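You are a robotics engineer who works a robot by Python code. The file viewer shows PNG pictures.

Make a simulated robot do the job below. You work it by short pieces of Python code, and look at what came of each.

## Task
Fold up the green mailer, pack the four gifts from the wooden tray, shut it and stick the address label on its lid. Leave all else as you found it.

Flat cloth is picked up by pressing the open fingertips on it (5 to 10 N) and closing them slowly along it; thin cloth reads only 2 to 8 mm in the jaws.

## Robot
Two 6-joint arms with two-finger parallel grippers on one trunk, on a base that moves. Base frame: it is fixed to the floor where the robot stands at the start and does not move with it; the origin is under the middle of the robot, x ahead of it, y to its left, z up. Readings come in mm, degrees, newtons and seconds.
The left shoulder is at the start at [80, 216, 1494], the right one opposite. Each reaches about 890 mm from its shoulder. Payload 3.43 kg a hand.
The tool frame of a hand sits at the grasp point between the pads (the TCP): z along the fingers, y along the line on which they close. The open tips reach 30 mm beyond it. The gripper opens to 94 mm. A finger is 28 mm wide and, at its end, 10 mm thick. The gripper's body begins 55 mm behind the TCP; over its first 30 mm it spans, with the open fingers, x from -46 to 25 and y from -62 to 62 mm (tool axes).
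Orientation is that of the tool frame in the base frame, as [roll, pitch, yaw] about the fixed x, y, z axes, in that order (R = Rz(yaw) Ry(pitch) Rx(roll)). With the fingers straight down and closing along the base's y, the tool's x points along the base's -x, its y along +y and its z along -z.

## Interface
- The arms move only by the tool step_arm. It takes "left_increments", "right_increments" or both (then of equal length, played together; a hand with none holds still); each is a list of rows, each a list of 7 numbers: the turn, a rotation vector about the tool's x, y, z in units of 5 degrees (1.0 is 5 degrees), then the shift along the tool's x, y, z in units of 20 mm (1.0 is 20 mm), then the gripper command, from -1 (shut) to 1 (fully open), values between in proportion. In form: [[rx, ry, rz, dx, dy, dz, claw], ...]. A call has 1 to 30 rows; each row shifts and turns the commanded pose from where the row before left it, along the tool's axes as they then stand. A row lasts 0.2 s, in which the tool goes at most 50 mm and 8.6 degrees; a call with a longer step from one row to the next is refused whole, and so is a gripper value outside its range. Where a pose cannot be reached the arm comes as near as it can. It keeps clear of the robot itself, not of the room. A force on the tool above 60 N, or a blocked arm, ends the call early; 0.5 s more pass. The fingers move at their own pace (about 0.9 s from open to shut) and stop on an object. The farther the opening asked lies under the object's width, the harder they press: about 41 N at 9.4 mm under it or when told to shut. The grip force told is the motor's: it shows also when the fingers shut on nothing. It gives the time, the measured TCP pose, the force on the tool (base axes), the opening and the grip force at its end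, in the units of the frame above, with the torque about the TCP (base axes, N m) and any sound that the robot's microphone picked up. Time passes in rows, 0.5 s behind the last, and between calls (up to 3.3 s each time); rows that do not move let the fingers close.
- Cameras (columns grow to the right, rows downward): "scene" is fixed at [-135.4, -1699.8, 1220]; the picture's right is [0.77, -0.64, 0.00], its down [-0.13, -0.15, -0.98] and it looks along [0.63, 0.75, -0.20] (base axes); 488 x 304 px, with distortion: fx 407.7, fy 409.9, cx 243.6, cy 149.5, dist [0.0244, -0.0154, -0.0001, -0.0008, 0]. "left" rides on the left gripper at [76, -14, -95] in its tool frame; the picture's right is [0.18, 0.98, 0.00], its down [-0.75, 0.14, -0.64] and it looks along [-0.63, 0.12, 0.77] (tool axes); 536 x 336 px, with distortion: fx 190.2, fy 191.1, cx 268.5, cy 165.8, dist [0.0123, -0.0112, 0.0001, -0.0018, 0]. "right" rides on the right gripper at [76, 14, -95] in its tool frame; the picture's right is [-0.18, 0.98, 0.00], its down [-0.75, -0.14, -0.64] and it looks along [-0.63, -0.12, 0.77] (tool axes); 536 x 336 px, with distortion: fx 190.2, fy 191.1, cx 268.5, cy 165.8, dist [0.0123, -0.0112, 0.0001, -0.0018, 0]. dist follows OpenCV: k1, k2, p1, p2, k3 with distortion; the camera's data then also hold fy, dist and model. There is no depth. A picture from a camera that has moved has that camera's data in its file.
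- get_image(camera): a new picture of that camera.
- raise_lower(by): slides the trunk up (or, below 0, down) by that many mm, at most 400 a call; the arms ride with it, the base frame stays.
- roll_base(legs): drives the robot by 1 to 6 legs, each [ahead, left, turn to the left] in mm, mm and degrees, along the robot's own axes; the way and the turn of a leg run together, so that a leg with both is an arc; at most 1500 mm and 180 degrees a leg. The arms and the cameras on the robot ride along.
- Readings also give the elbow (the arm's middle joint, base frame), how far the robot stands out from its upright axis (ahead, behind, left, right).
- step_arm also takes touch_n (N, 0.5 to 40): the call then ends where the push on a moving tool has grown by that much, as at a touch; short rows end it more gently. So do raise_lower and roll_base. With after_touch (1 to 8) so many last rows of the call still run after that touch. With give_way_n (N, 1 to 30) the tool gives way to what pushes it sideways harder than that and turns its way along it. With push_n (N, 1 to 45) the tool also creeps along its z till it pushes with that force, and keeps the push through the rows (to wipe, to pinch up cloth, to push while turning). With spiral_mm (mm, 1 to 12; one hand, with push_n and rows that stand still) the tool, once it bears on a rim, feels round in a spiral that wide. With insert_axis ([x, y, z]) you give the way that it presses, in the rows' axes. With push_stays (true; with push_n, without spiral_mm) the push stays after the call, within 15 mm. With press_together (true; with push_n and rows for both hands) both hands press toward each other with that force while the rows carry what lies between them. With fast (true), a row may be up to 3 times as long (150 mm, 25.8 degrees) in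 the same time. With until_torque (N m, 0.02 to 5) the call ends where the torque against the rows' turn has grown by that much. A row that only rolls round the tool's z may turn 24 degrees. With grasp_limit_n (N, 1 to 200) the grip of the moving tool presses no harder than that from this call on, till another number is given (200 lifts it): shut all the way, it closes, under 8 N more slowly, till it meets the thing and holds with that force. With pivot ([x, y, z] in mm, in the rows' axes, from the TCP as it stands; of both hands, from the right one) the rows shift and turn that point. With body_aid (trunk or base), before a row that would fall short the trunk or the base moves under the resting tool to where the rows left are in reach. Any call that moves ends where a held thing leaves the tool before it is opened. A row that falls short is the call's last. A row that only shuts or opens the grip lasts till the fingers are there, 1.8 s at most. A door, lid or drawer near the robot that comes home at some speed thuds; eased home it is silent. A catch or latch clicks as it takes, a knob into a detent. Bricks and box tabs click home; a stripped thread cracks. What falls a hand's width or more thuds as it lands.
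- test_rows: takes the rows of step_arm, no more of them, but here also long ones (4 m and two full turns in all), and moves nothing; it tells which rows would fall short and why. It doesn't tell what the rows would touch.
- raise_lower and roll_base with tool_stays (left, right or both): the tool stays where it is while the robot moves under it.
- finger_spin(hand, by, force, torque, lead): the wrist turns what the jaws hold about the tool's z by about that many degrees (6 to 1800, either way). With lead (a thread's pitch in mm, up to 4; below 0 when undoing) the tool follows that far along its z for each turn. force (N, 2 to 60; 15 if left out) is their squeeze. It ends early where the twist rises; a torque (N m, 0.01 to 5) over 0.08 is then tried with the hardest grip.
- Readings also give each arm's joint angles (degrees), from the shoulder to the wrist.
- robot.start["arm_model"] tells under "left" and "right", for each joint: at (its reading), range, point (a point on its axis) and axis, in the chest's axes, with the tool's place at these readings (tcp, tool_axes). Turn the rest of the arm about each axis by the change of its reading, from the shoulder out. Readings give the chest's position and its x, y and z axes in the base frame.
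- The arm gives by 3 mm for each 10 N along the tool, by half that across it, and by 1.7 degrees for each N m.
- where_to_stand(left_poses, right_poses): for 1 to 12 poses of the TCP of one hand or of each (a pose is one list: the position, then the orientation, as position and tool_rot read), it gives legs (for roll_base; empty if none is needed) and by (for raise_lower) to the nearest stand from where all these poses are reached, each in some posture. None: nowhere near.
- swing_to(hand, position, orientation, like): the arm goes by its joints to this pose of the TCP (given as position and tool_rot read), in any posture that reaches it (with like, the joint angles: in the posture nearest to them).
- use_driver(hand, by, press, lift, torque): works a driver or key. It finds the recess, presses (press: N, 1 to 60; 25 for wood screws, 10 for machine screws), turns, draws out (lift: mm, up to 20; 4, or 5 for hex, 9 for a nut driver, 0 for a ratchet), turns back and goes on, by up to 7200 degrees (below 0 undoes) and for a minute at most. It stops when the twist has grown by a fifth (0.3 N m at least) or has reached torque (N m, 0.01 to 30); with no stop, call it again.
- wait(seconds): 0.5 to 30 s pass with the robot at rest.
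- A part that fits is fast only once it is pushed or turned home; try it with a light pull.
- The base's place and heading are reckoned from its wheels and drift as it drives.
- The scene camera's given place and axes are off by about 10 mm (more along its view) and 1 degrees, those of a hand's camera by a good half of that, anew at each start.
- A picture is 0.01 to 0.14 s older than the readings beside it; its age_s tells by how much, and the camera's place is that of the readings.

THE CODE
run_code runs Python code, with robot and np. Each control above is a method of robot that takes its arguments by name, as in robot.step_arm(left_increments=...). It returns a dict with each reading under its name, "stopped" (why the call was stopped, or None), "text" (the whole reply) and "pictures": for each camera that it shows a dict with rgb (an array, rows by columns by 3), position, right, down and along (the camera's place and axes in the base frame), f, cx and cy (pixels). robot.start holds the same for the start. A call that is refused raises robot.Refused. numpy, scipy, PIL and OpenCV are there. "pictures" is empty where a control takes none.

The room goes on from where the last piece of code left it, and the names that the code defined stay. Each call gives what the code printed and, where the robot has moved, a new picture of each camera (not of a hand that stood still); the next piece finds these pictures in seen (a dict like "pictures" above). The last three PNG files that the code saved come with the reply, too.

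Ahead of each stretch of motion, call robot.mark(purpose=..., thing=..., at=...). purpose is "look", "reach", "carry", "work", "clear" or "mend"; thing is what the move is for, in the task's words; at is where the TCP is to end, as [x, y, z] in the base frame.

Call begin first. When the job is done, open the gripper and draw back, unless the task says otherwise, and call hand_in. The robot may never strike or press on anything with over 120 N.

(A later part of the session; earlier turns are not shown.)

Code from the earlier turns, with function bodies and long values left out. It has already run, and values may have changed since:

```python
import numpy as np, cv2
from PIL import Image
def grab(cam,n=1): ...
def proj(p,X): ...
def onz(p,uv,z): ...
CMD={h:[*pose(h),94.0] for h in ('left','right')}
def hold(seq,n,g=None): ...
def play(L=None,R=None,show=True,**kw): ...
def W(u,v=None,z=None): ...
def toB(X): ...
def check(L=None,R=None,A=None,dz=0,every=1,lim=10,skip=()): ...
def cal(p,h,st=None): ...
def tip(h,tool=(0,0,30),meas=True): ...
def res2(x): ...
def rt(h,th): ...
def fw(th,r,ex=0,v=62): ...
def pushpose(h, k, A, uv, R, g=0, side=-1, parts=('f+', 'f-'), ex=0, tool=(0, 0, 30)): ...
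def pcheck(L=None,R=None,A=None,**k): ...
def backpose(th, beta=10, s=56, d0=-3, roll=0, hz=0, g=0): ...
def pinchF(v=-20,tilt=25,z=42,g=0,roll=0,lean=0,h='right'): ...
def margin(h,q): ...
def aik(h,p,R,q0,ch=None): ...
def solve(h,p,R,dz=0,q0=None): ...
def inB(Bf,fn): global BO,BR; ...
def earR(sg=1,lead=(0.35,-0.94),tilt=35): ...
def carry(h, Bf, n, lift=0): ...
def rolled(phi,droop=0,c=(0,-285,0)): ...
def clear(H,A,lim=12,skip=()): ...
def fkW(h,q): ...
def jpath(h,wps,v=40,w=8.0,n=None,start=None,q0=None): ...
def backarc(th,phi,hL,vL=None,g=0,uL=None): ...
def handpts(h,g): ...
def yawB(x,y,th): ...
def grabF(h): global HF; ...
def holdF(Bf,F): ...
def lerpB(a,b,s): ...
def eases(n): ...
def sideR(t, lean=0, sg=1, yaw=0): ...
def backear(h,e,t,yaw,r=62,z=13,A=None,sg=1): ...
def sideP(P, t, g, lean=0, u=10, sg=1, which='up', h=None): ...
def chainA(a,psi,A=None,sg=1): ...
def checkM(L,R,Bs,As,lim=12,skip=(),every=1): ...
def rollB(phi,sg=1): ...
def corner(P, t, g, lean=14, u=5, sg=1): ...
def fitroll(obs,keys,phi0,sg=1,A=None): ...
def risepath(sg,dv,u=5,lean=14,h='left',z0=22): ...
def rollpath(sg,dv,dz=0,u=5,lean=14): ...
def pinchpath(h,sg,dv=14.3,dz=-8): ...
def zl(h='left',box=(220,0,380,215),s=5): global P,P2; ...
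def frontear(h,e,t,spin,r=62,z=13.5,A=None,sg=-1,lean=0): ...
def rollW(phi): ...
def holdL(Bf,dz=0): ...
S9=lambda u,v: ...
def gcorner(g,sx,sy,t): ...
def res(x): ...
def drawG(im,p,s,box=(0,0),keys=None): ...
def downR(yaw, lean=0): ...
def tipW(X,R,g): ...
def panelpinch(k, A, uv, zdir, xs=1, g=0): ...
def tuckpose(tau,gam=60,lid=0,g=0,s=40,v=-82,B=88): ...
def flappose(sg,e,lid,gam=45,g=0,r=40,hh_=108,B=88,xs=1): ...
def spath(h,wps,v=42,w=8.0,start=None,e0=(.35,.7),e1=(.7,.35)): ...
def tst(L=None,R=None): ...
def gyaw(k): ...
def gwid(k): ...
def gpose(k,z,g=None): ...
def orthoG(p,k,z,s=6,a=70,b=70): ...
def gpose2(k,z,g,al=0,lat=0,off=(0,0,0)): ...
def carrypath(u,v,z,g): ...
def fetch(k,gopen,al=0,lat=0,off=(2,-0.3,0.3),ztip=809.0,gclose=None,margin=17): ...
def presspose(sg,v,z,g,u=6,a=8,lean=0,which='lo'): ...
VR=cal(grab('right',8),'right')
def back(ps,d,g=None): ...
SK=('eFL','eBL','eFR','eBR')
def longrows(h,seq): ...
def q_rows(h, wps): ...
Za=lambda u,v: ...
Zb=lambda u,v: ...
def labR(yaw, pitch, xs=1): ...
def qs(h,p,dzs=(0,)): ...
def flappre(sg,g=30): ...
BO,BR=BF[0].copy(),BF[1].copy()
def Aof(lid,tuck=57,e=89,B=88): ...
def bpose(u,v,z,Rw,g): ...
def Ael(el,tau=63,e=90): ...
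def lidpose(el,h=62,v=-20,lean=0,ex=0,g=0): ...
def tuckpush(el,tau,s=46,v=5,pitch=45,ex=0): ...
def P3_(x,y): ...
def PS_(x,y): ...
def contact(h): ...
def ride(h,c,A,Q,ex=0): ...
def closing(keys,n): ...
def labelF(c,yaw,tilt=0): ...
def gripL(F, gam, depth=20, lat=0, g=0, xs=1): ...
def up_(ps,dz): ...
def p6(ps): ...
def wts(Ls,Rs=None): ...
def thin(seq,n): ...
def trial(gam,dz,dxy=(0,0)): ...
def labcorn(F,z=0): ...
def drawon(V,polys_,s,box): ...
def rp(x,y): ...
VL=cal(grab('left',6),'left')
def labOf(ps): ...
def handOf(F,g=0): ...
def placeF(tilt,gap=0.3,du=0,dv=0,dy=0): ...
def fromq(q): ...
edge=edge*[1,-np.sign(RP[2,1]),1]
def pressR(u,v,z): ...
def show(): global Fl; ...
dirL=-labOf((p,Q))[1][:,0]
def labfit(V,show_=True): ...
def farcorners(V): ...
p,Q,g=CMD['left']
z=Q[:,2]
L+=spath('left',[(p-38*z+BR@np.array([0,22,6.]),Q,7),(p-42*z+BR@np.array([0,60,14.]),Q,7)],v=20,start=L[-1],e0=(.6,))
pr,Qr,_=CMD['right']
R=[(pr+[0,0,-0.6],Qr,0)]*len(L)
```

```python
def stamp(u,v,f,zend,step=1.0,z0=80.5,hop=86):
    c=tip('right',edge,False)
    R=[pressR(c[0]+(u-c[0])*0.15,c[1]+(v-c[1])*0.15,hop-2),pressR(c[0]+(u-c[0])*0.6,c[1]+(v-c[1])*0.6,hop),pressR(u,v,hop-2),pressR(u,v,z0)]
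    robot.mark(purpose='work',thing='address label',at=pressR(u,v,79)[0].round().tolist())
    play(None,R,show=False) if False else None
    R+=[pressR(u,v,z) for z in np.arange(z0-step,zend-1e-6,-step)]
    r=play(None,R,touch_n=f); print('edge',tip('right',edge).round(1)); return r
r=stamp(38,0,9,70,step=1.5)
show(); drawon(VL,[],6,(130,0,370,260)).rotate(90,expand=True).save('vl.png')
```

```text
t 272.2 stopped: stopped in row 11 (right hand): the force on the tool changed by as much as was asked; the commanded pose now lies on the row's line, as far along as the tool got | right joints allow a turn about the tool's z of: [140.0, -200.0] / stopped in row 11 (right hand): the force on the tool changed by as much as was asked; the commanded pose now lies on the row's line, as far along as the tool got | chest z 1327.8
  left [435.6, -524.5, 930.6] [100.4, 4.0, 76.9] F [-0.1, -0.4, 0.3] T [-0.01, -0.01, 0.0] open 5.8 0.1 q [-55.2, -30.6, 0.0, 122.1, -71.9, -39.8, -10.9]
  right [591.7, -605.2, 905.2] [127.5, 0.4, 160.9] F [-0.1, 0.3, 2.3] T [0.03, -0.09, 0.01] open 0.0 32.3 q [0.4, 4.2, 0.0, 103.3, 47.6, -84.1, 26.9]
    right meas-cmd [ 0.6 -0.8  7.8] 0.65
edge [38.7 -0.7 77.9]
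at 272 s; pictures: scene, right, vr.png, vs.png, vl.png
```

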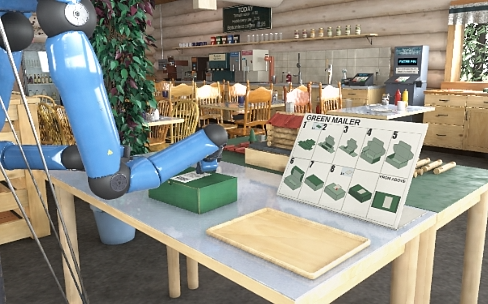

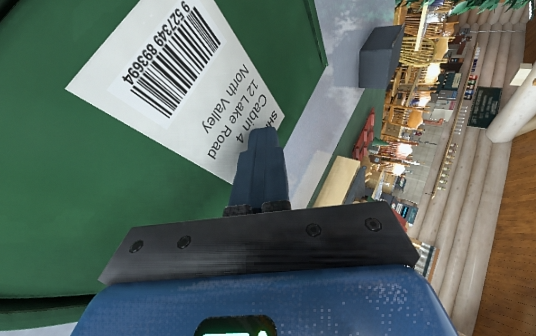

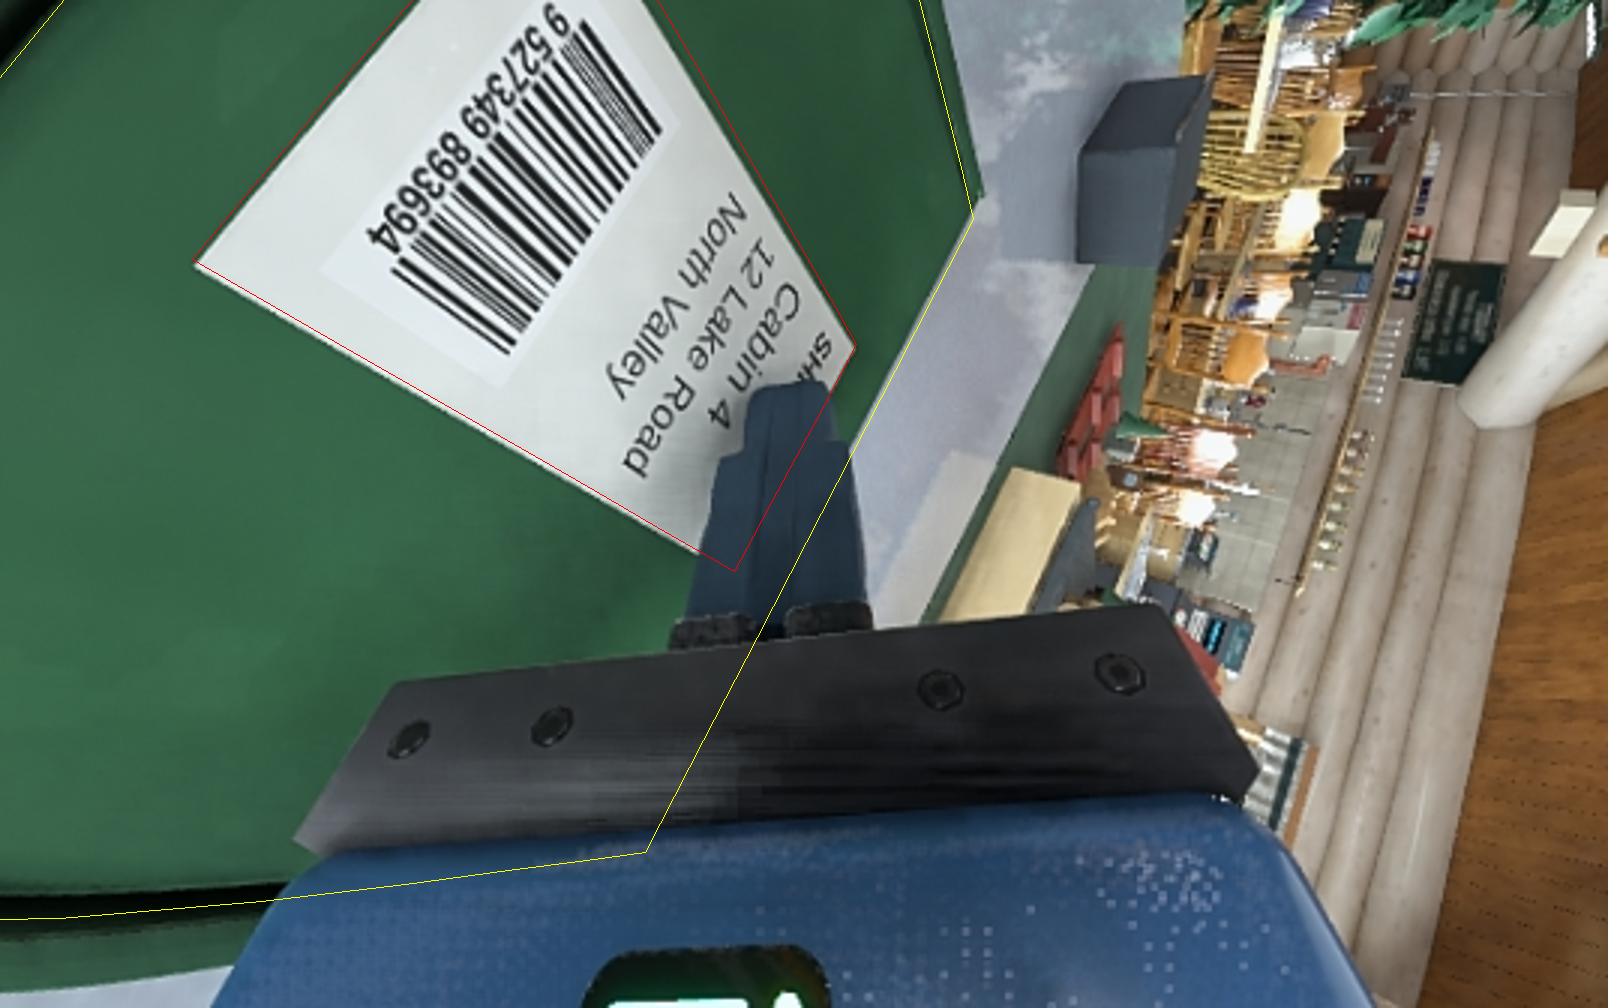

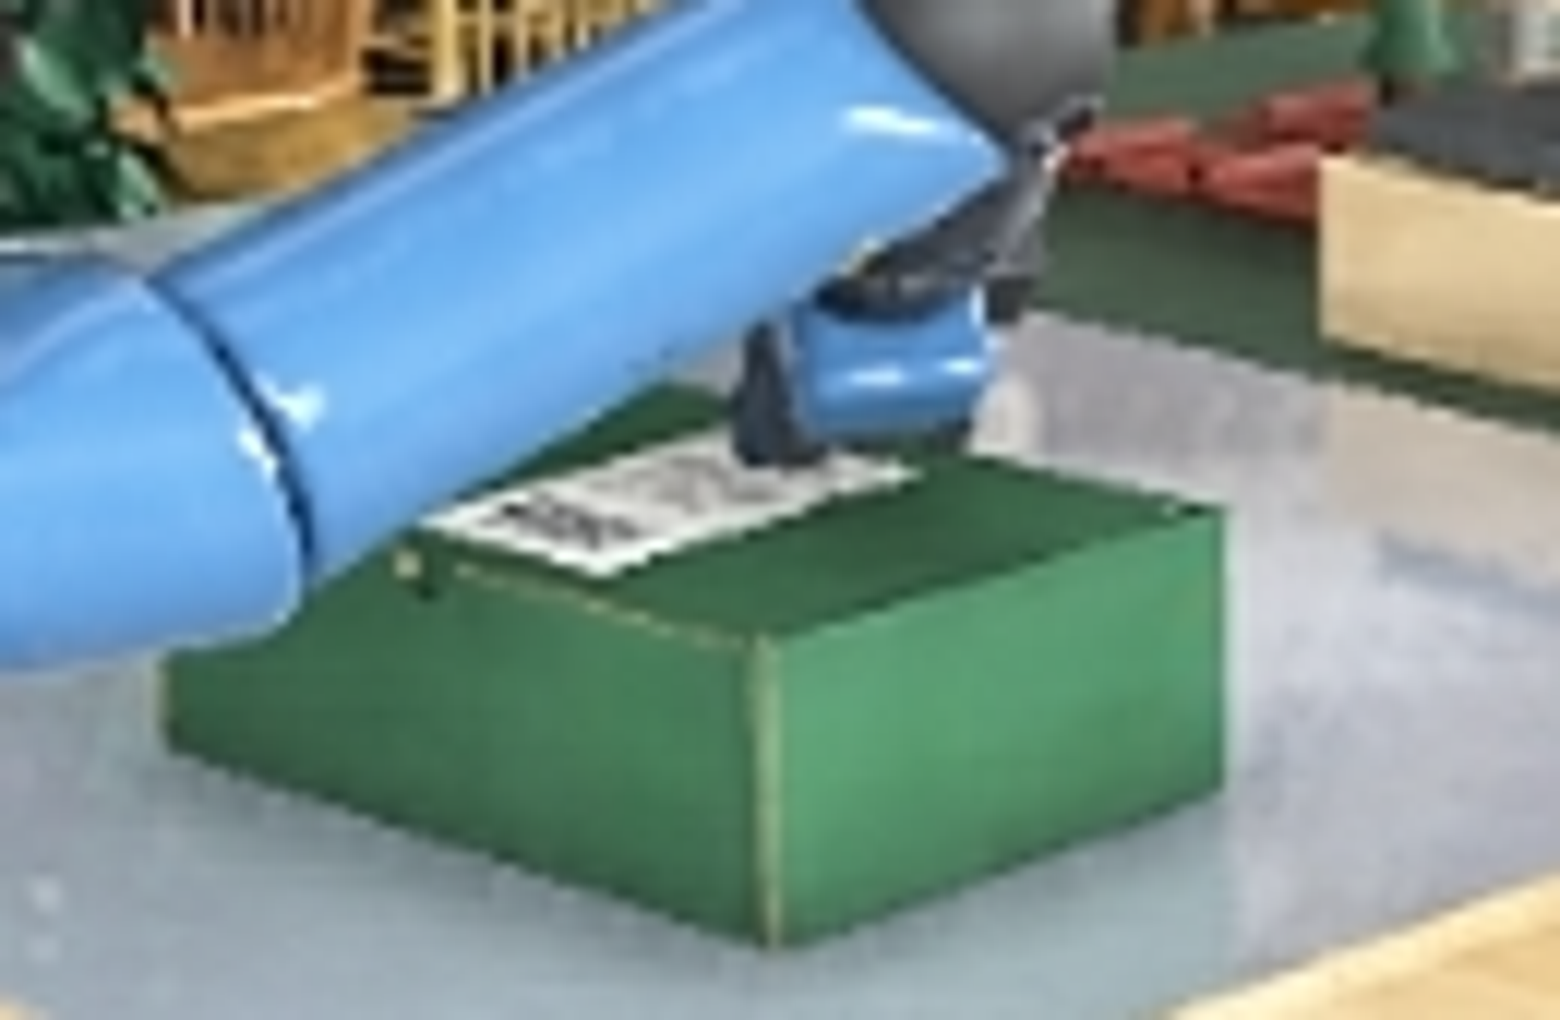

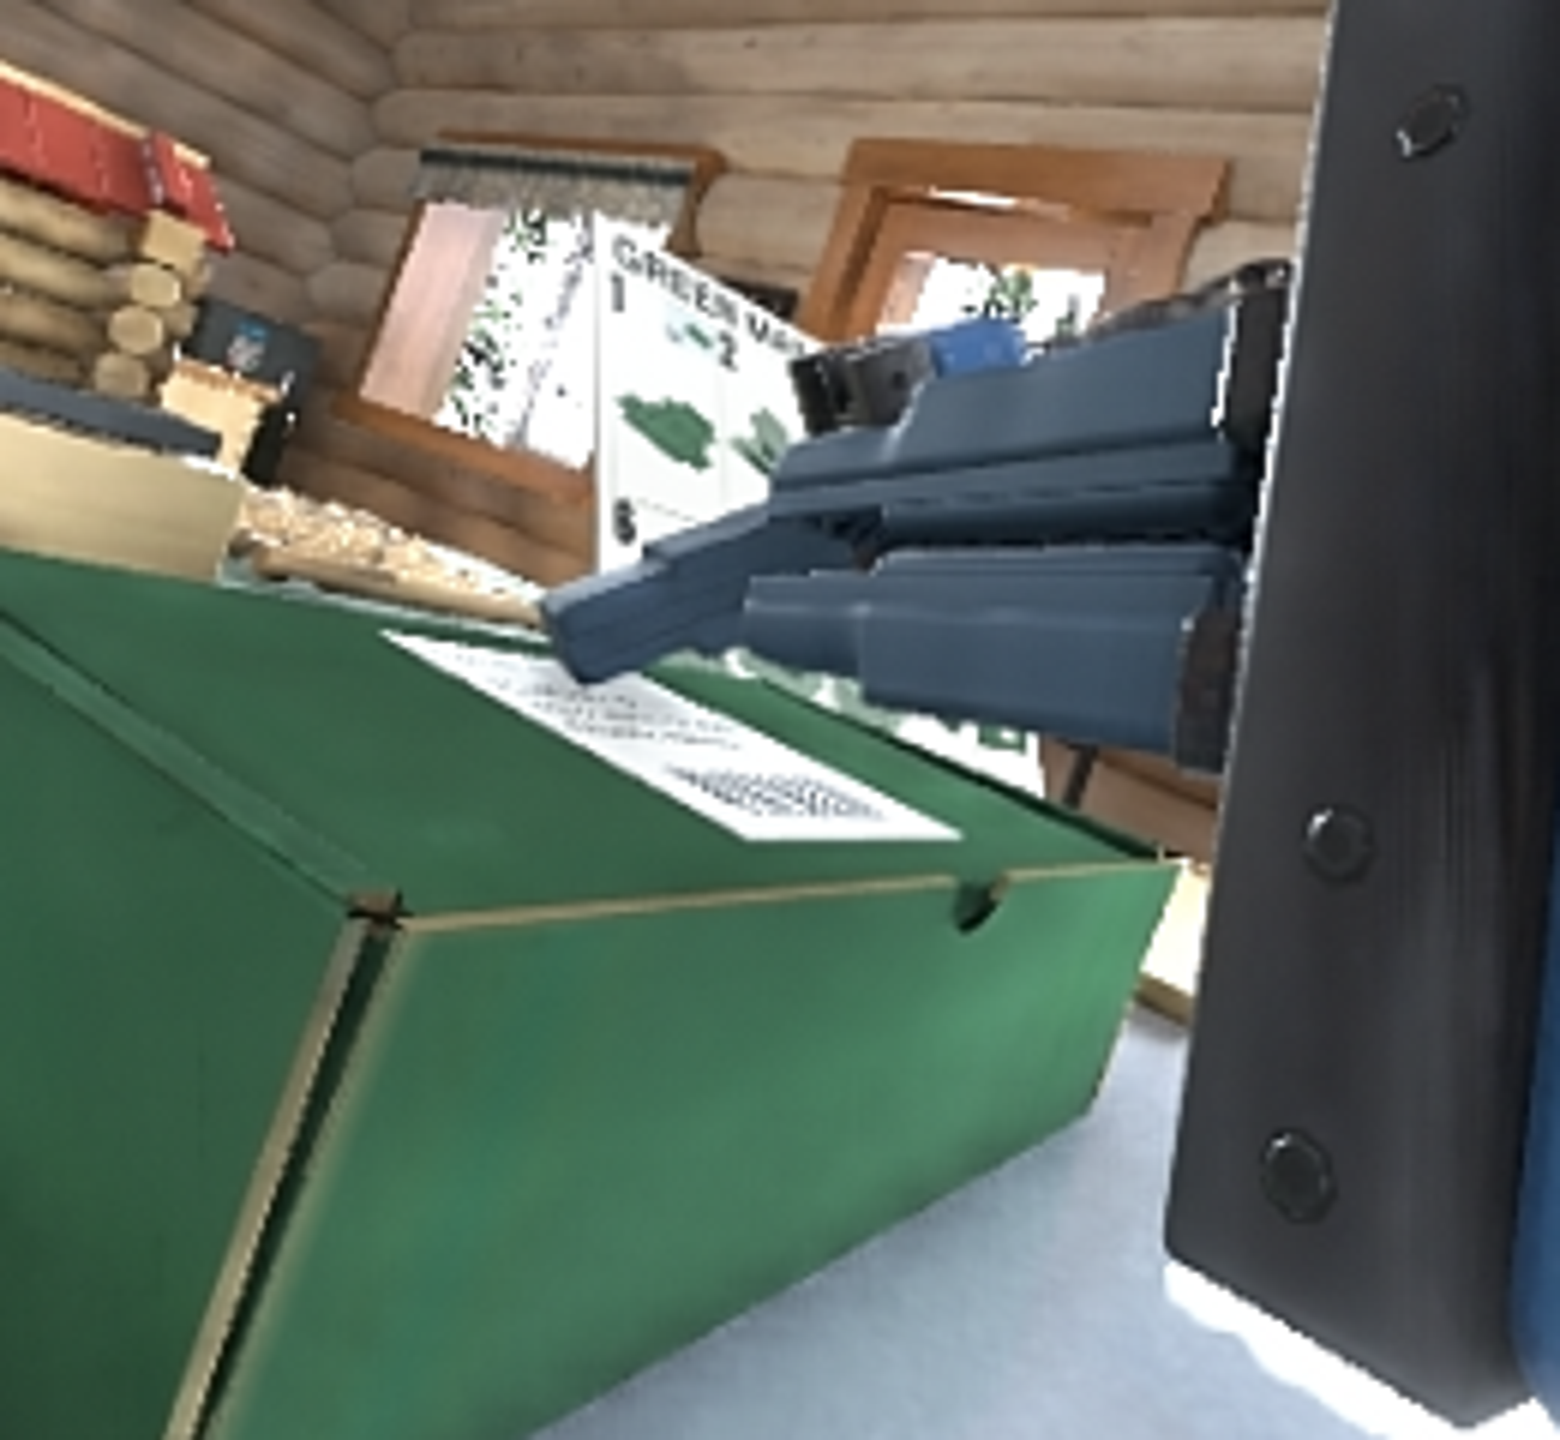

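```python
def stamp2(u,v,z,hop=85,dwell=3):
    c=tip('right',edge,False)
    R=[pressR(c[0]+(u-c[0])*0.05,c[1]+(v-c[1])*0.05,hop-2),pressR(c[0]+(u-c[0])*0.5,c[1]+(v-c[1])*0.5,hop),pressR(c[0]+(u-c[0])*0.95,c[1]+(v-c[1])*0.95,hop-3),pressR(u,v,z+4.5),pressR(u,v,z+1.5),pressR(u,v,z)]
    robot.mark(purpose='work',thing='address label',at=pressR(u,v,z)[0].round().tolist())
    r=play(None,hold(R,dwell)); print('edge',tip('right',edge).round(1),'mean force',r.get('right_mean force')); return r
r=stamp2(-1,0,72.5)
show(); drawon(VL,[],6,(130,0,370,260)).rotate(90,expand=True).save('vl.png')
```

```text
t 274.1 stopped: None | right joints allow a turn about the tool's z of: [140.0, -200.0] | chest z 1327.3
  left [434.1, -524.9, 930.8] [100.3, 4.0, 76.9] F [0.9, -0.9, 0.2] T [-0.04, -0.02, 0.02] open 5.8 0.0 q [-55.2, -30.6, 0.0, 122.0, -72.0, -39.8, -10.8]
  right [554.1, -609.0, 903.4] [128.2, 0.4, 160.9] F [0.1, -0.4, 11.6] T [0.16, -0.1, -0.05] open 0.0 32.0 q [0.7, -1.7, 0.0, 110.1, 47.2, -85.2, 27.4]
    right meas-cmd [1.6 1.4 3.5] 0.47
edge [ 0.8  1.  75.9] mean force [-0.49, -0.27, 10.9]
at 274 s; pictures: scene, right, vr.png, vs.png, vl.png
```

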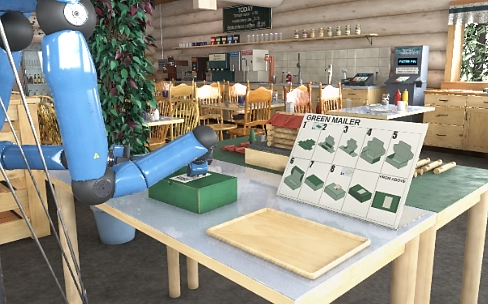

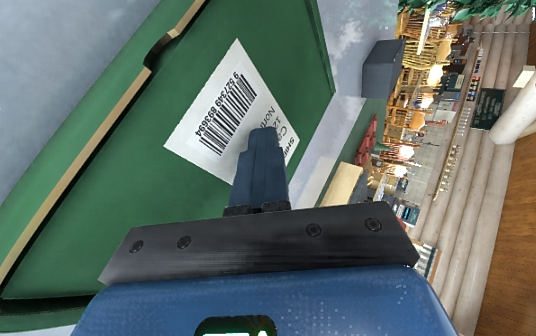

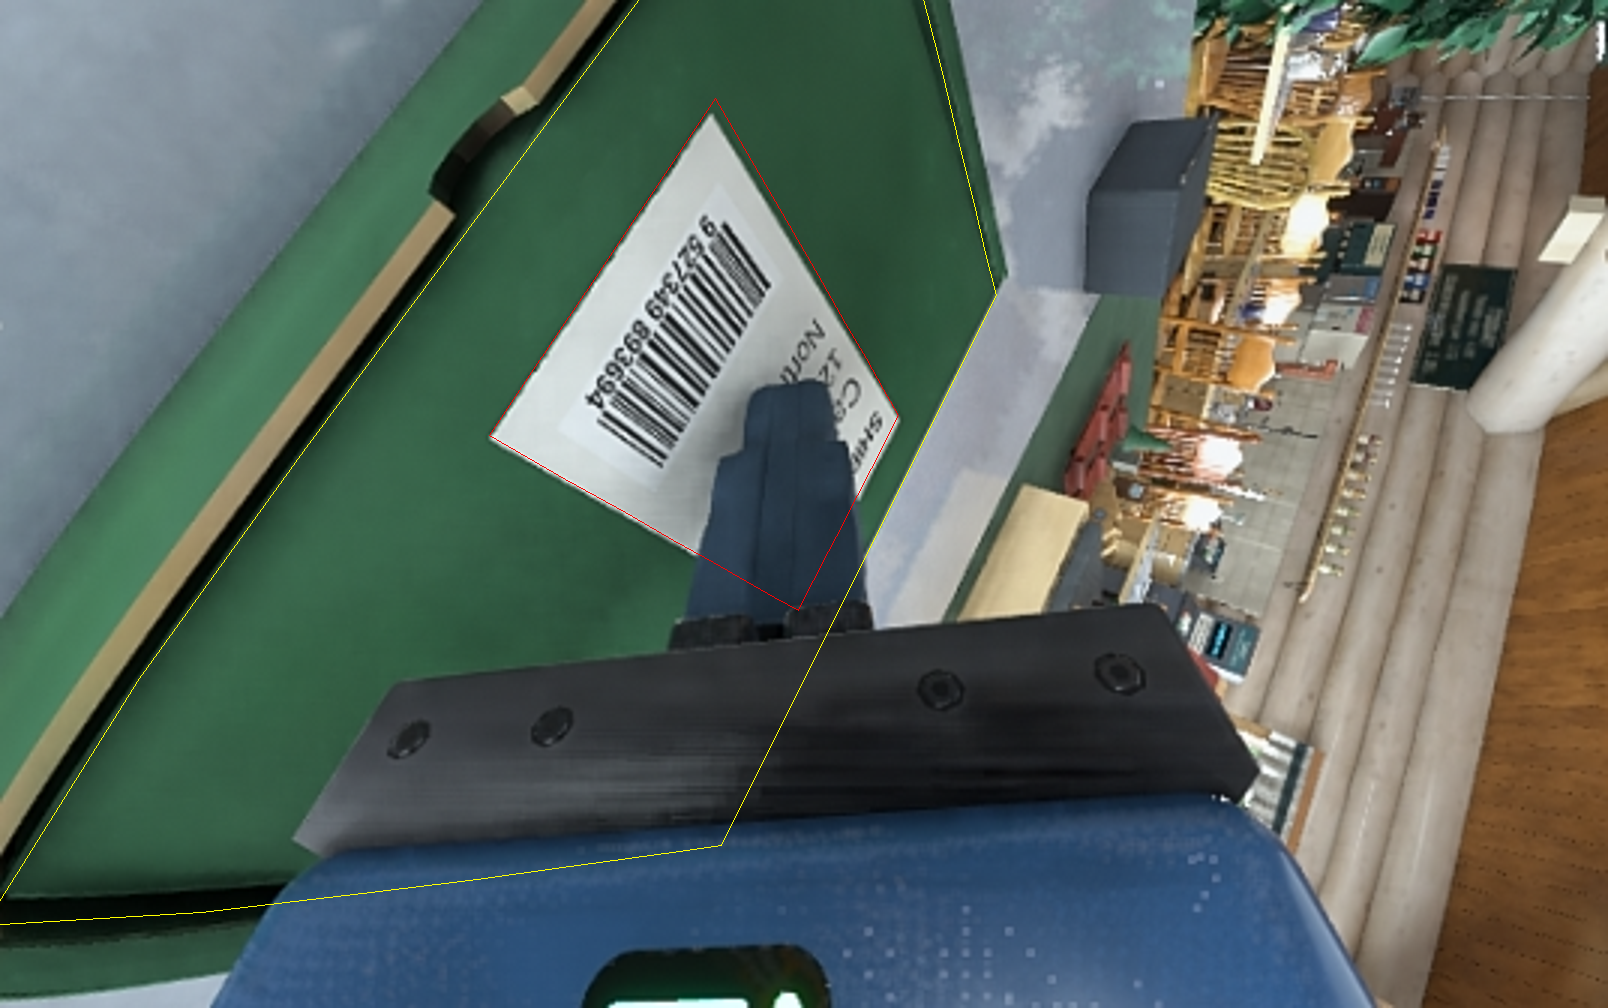

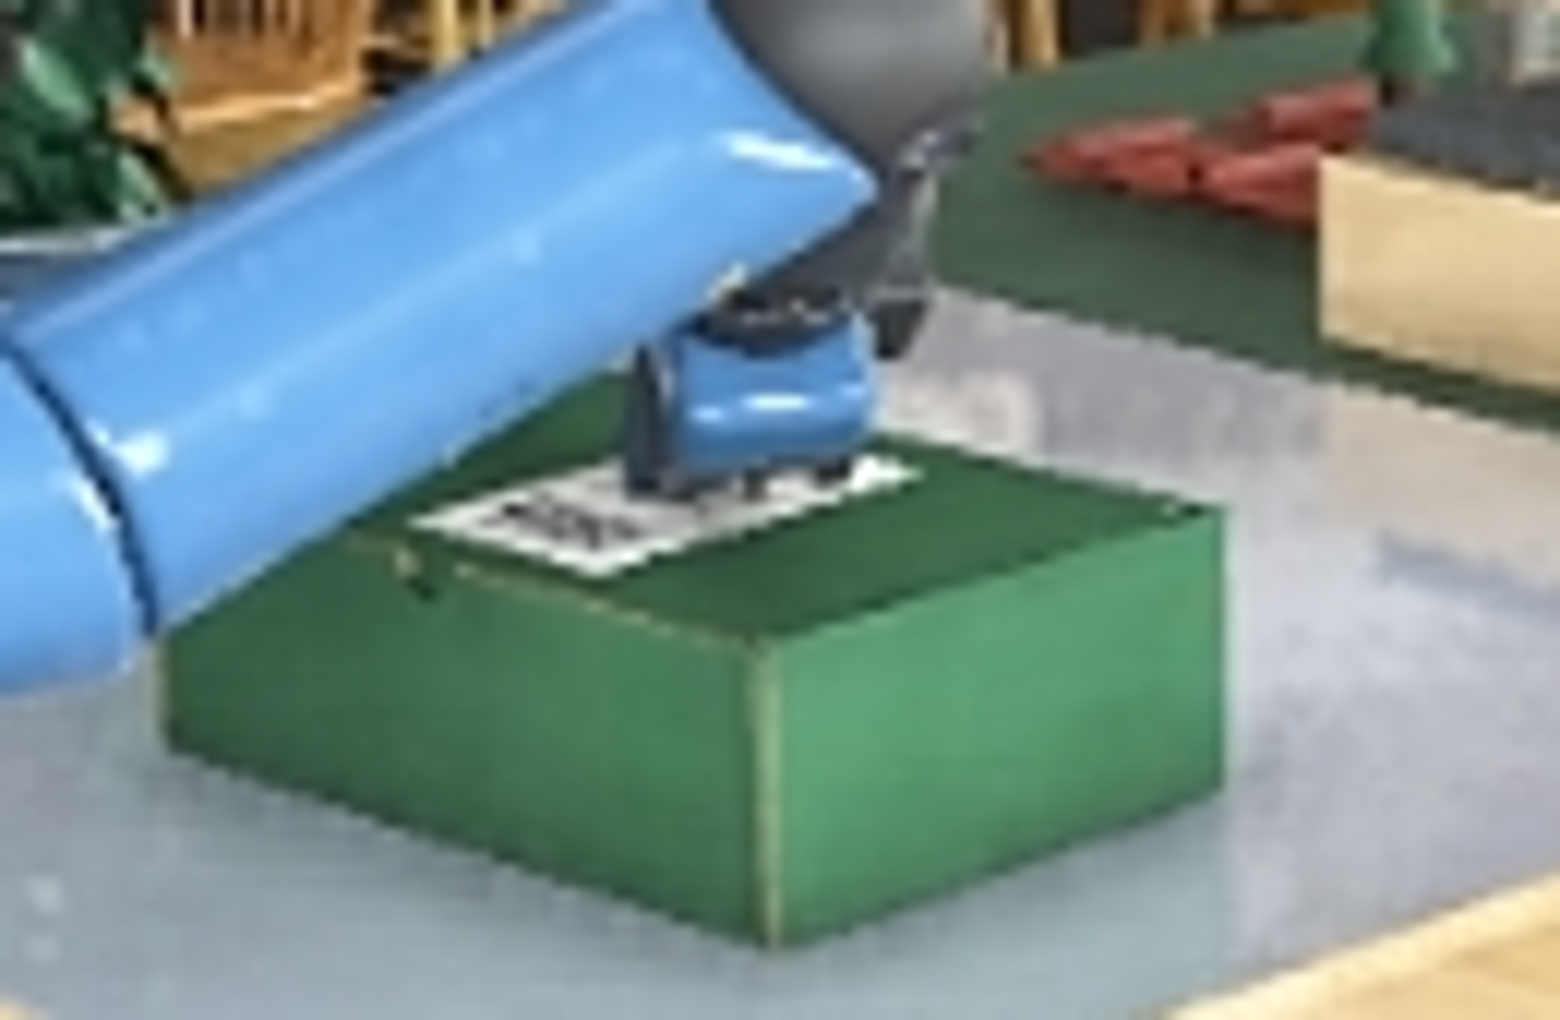

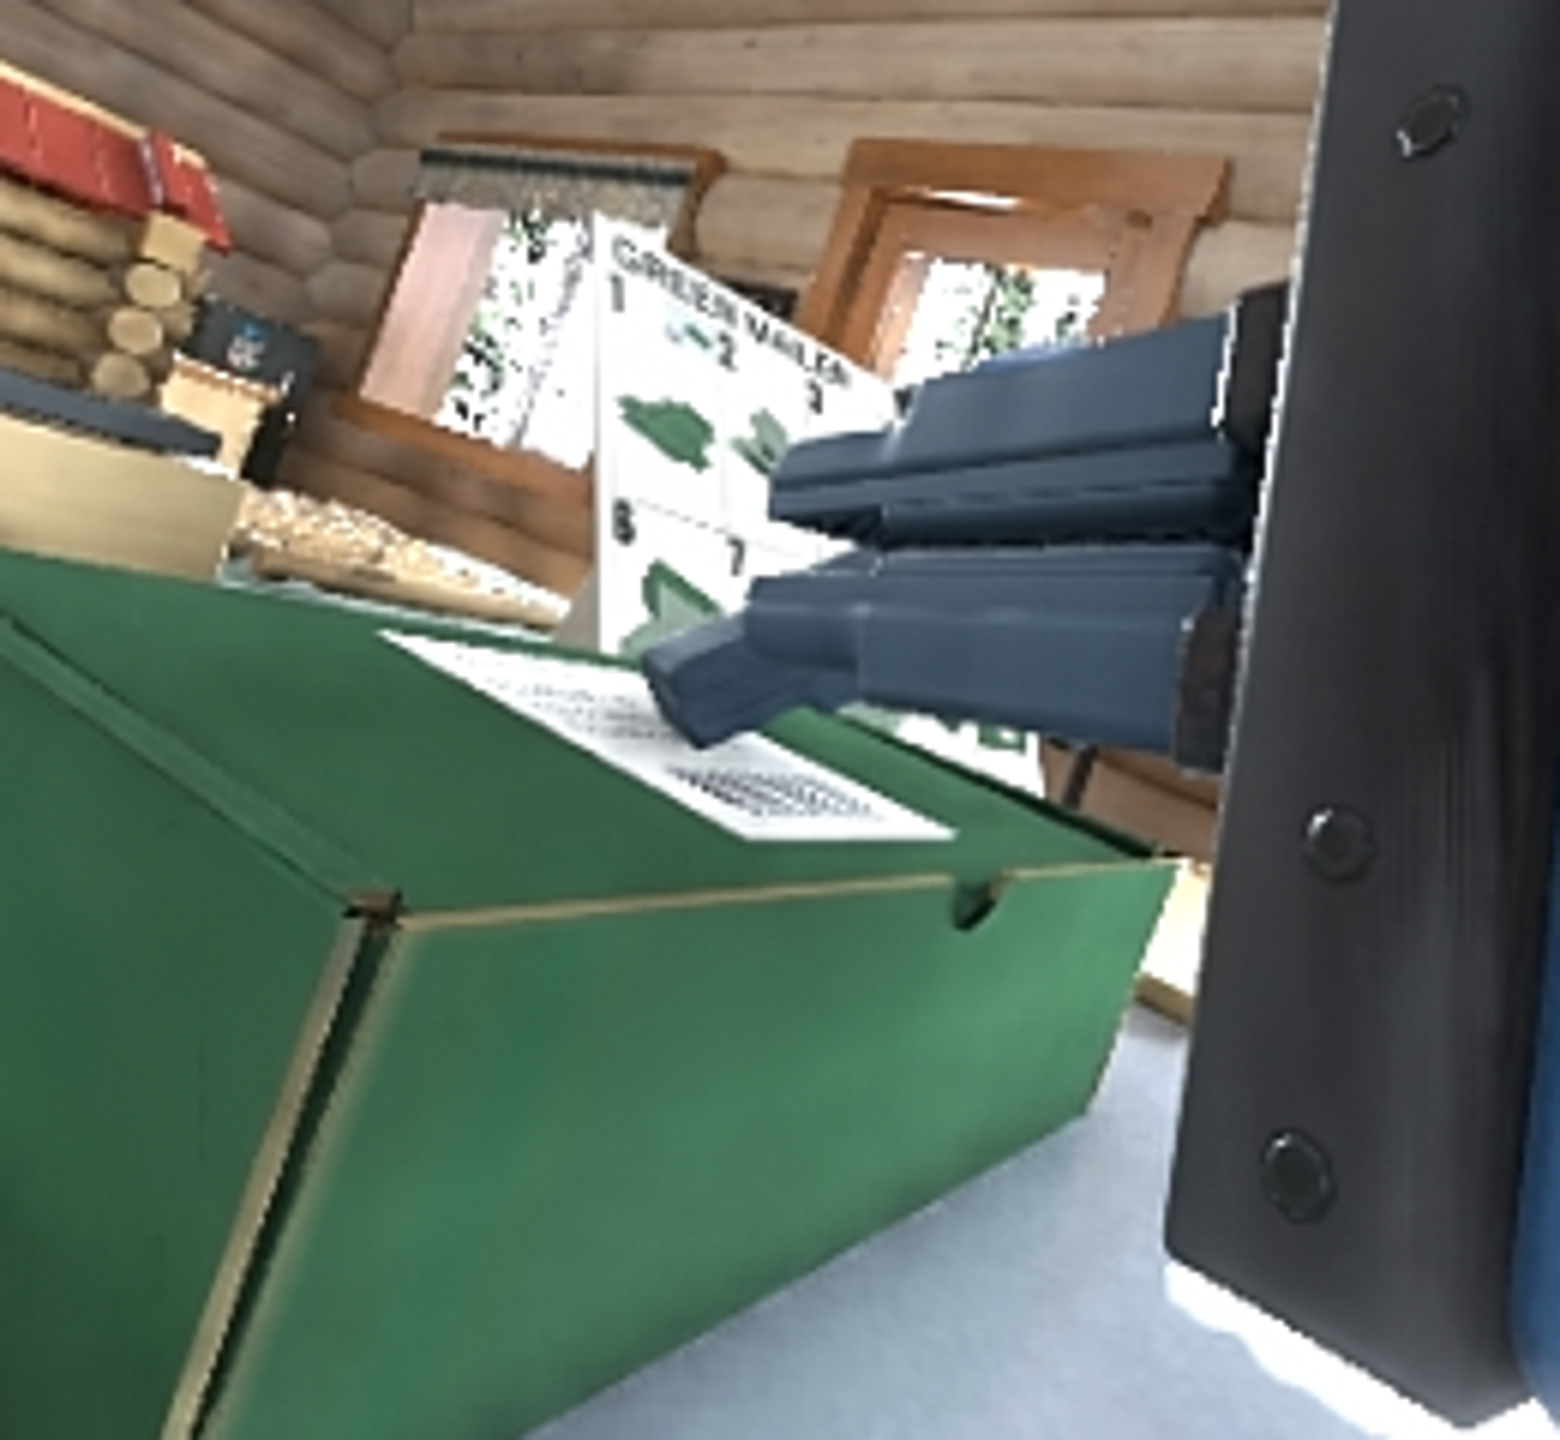

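```python
r=stamp2(-40,0,71.0,hop=83,dwell=2)
show(); VR0=VR; VL0=VL; drawon(VL,[],6,(130,0,370,260)).rotate(90,expand=True).save('vl.png')
```

```text
t 275.8 stopped: None | right joints allow a turn about the tool's z of: [140.0, -200.0] | chest z 1327.3
  left [434.2, -525.1, 930.8] [100.3, 4.0, 76.9] F [0.0, 0.3, 0.4] T [0.02, 0.0, 0.0] open 5.8 0.1 q [-55.2, -30.6, 0.0, 122.0, -72.0, -39.8, -10.8]
  right [514.6, -617.8, 902.2] [128.1, 0.3, 160.9] F [-1.1, -1.9, 9.0] T [0.08, -0.08, -0.03] open 0.0 31.9 q [1.5, -7.8, 0.0, 116.2, 47.3, -85.9, 27.0]
    right meas-cmd [ 0.6 -1.5  3.8] 0.34
edge [-39.6  -1.6  74.7] mean force [-1.72, -1.84, 8.6]
at 276 s; pictures: scene, right, vr.png, vs.png, vl.png
```

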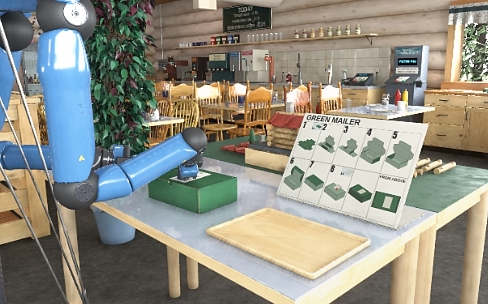

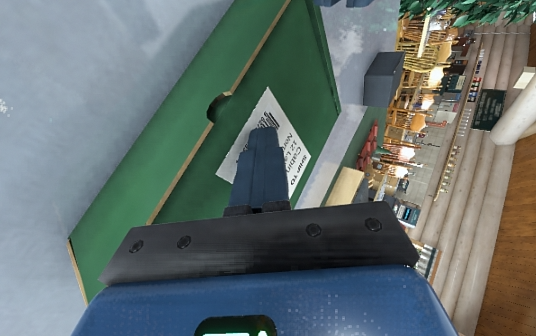

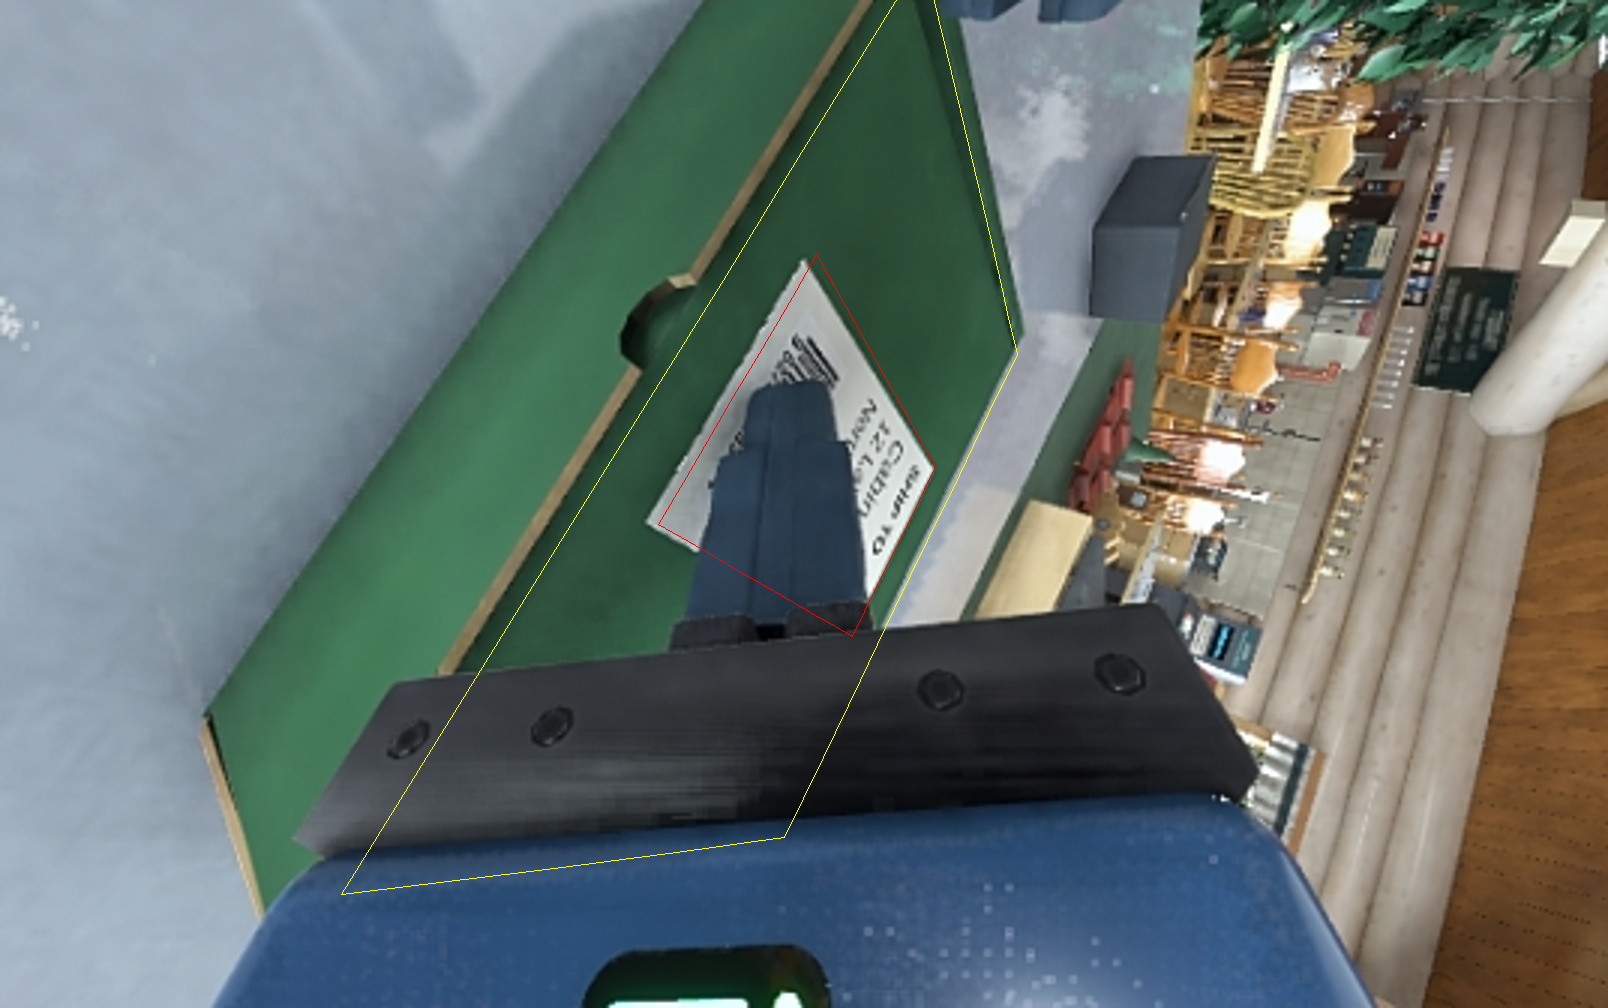

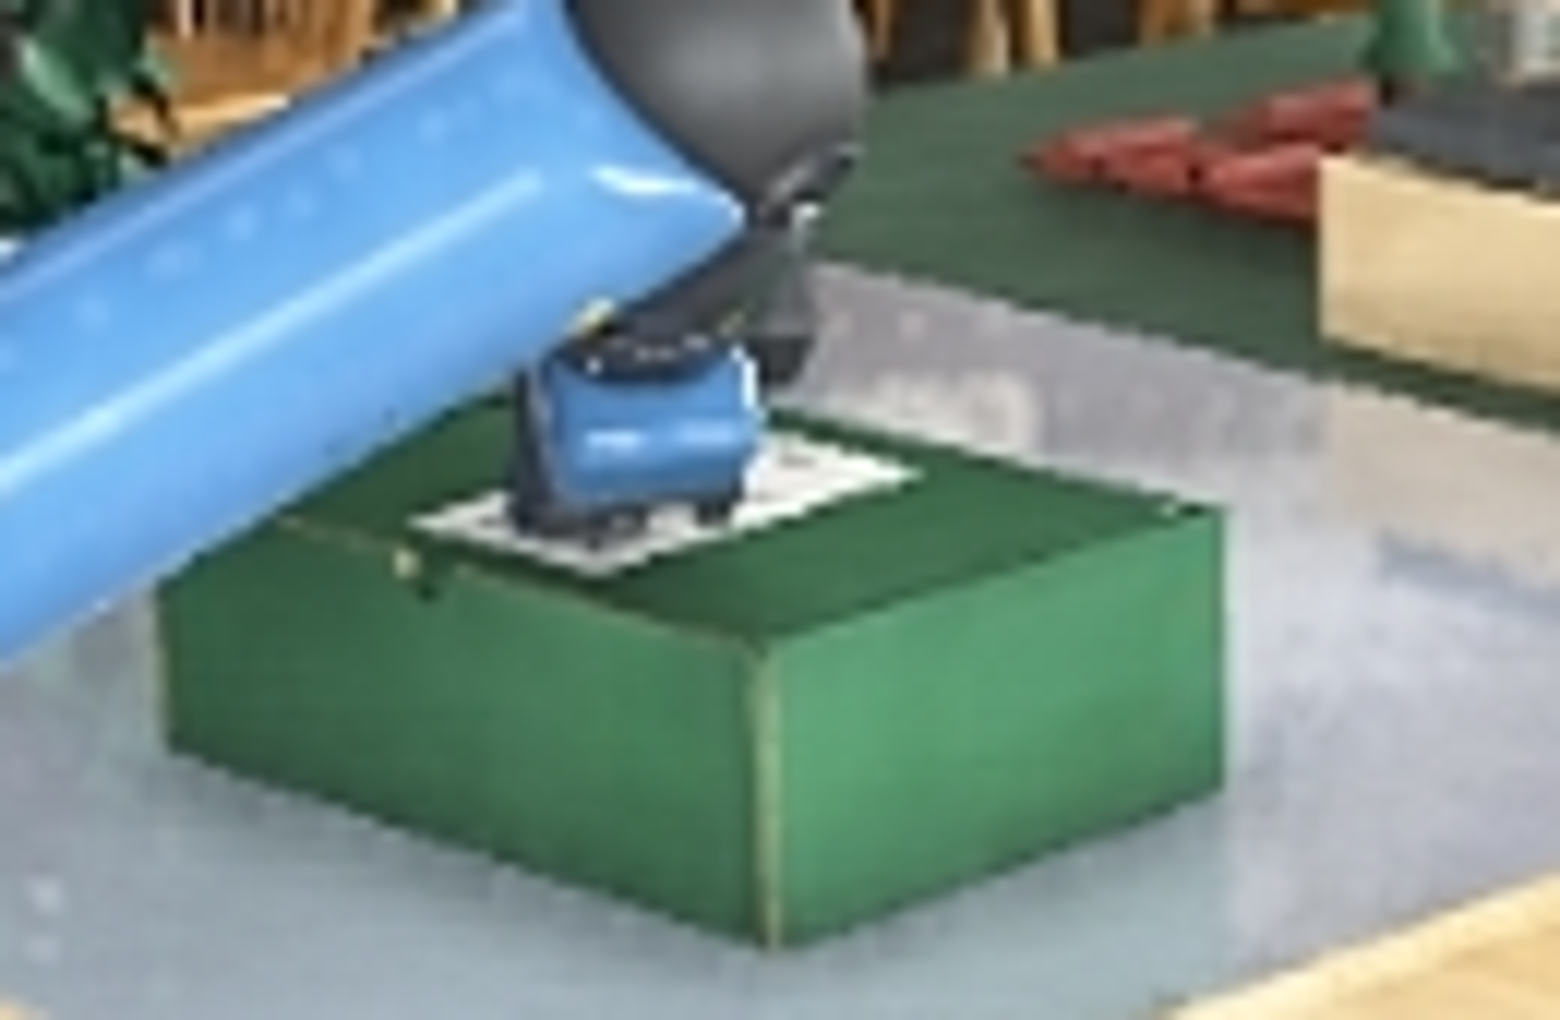

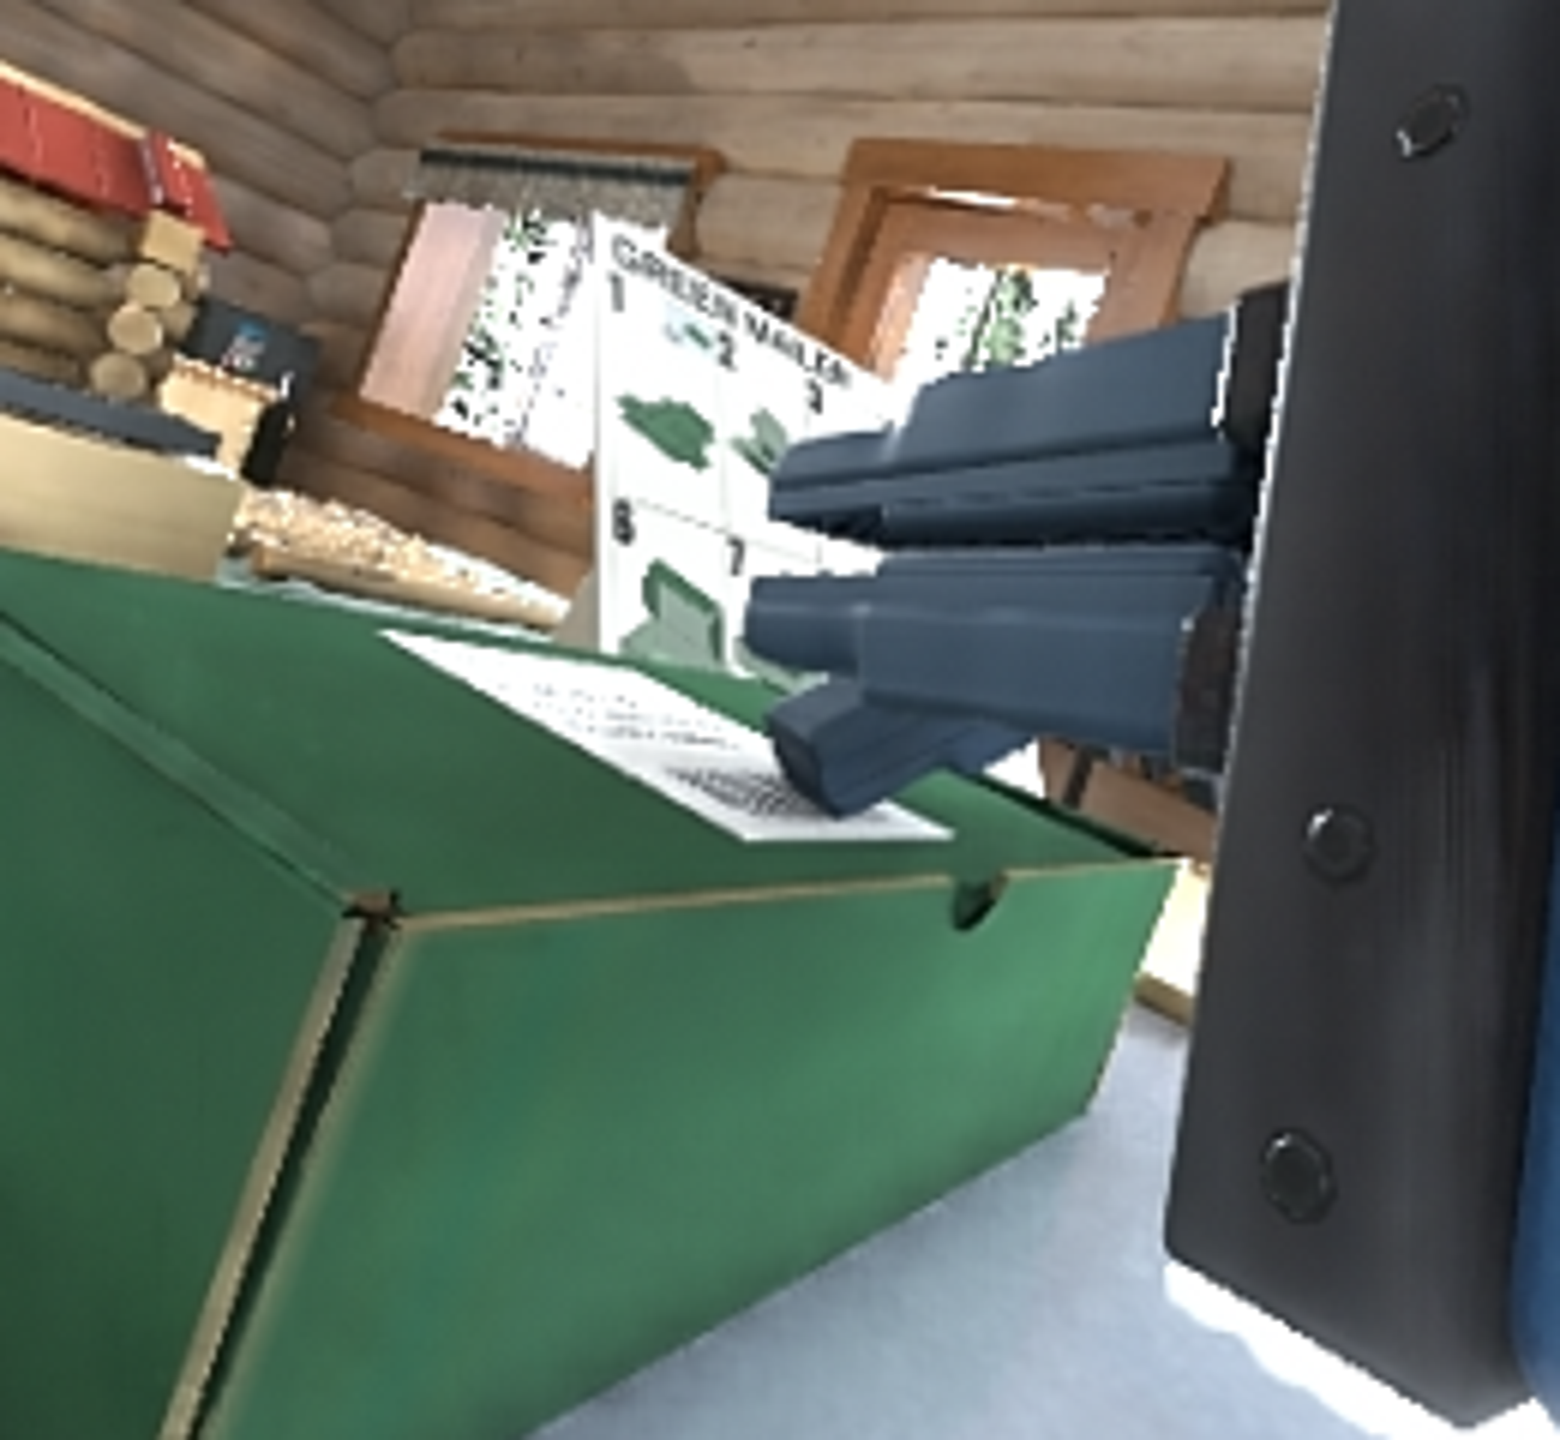

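```python
R=[pressR(-39.5,0,72.8),pressR(-35,0,73.8),pressR(-30,0,74.7),pressR(-25,0,75.8),pressR(-21,0,79)]
def og(ps,g): return (ps[0],ps[1],g)
R+=spath('right',[og(pressR(-18,-8,105),0),og(pressR(-30,-70,175),45),og(pressR(-55,-135,215),90)],v=40,start=R[-1],e0=(.3,.7))
check(None,R[5:],lim=25,skip=SK)
if tst(None,R):
    robot.mark(purpose='work',thing='address label',at=R[4][0].round().tolist())
    r=play(None,R[:7])
    VL=cal(grab('left',4),'left')
    a=drawon(VL0,[],8,(200,40,290,200)).rotate(90,expand=True); b=drawon(VL,[],8,(200,40,290,200)).rotate(90,expand=True)
    im=Image.new('RGB',(1280,1440)); im.paste(a,(0,0)); im.paste(b,(0,720)); im.save('vl.png')
    Rrest=R[7:]
```

```text
0  r q[2, -4, 115, 47, -88, 29] {'f+:lid': 17.0, 'f-:lid': 9.1} hh 80.3
1  r q[3, -3, 118, 48, -91, 31] {} hh 82.4
2  r q[6, -1, 121, 50, -97, 33] {} hh 94.4
3  r q[11, 1, 124, 52, -102, 34] {} hh 117.5
4  r q[15, 3, 125, 55, -108, 35] {} hh 145.1
5  r q[20, 5, 127, 59, -113, 36] {} hh 173.5
6  r q[24, 6, 128, 61, -116, 36] ERR 1 {} hh 193.4
7  l q {} r q[26, 7, 128, 63, -118, 37] ERR 3 {} hh 203.3
right hand would fall short: row 12, 13 (row 12: joint 5 at its end (1 is at the shoulder); short by 7.0 mm and 0.0 degrees; the last pose is in reach with the trunk moved by 50.0 mm; with body_aid the robot looks for a place from which the rows are in reach)
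at 276 s; pictures: scene
```

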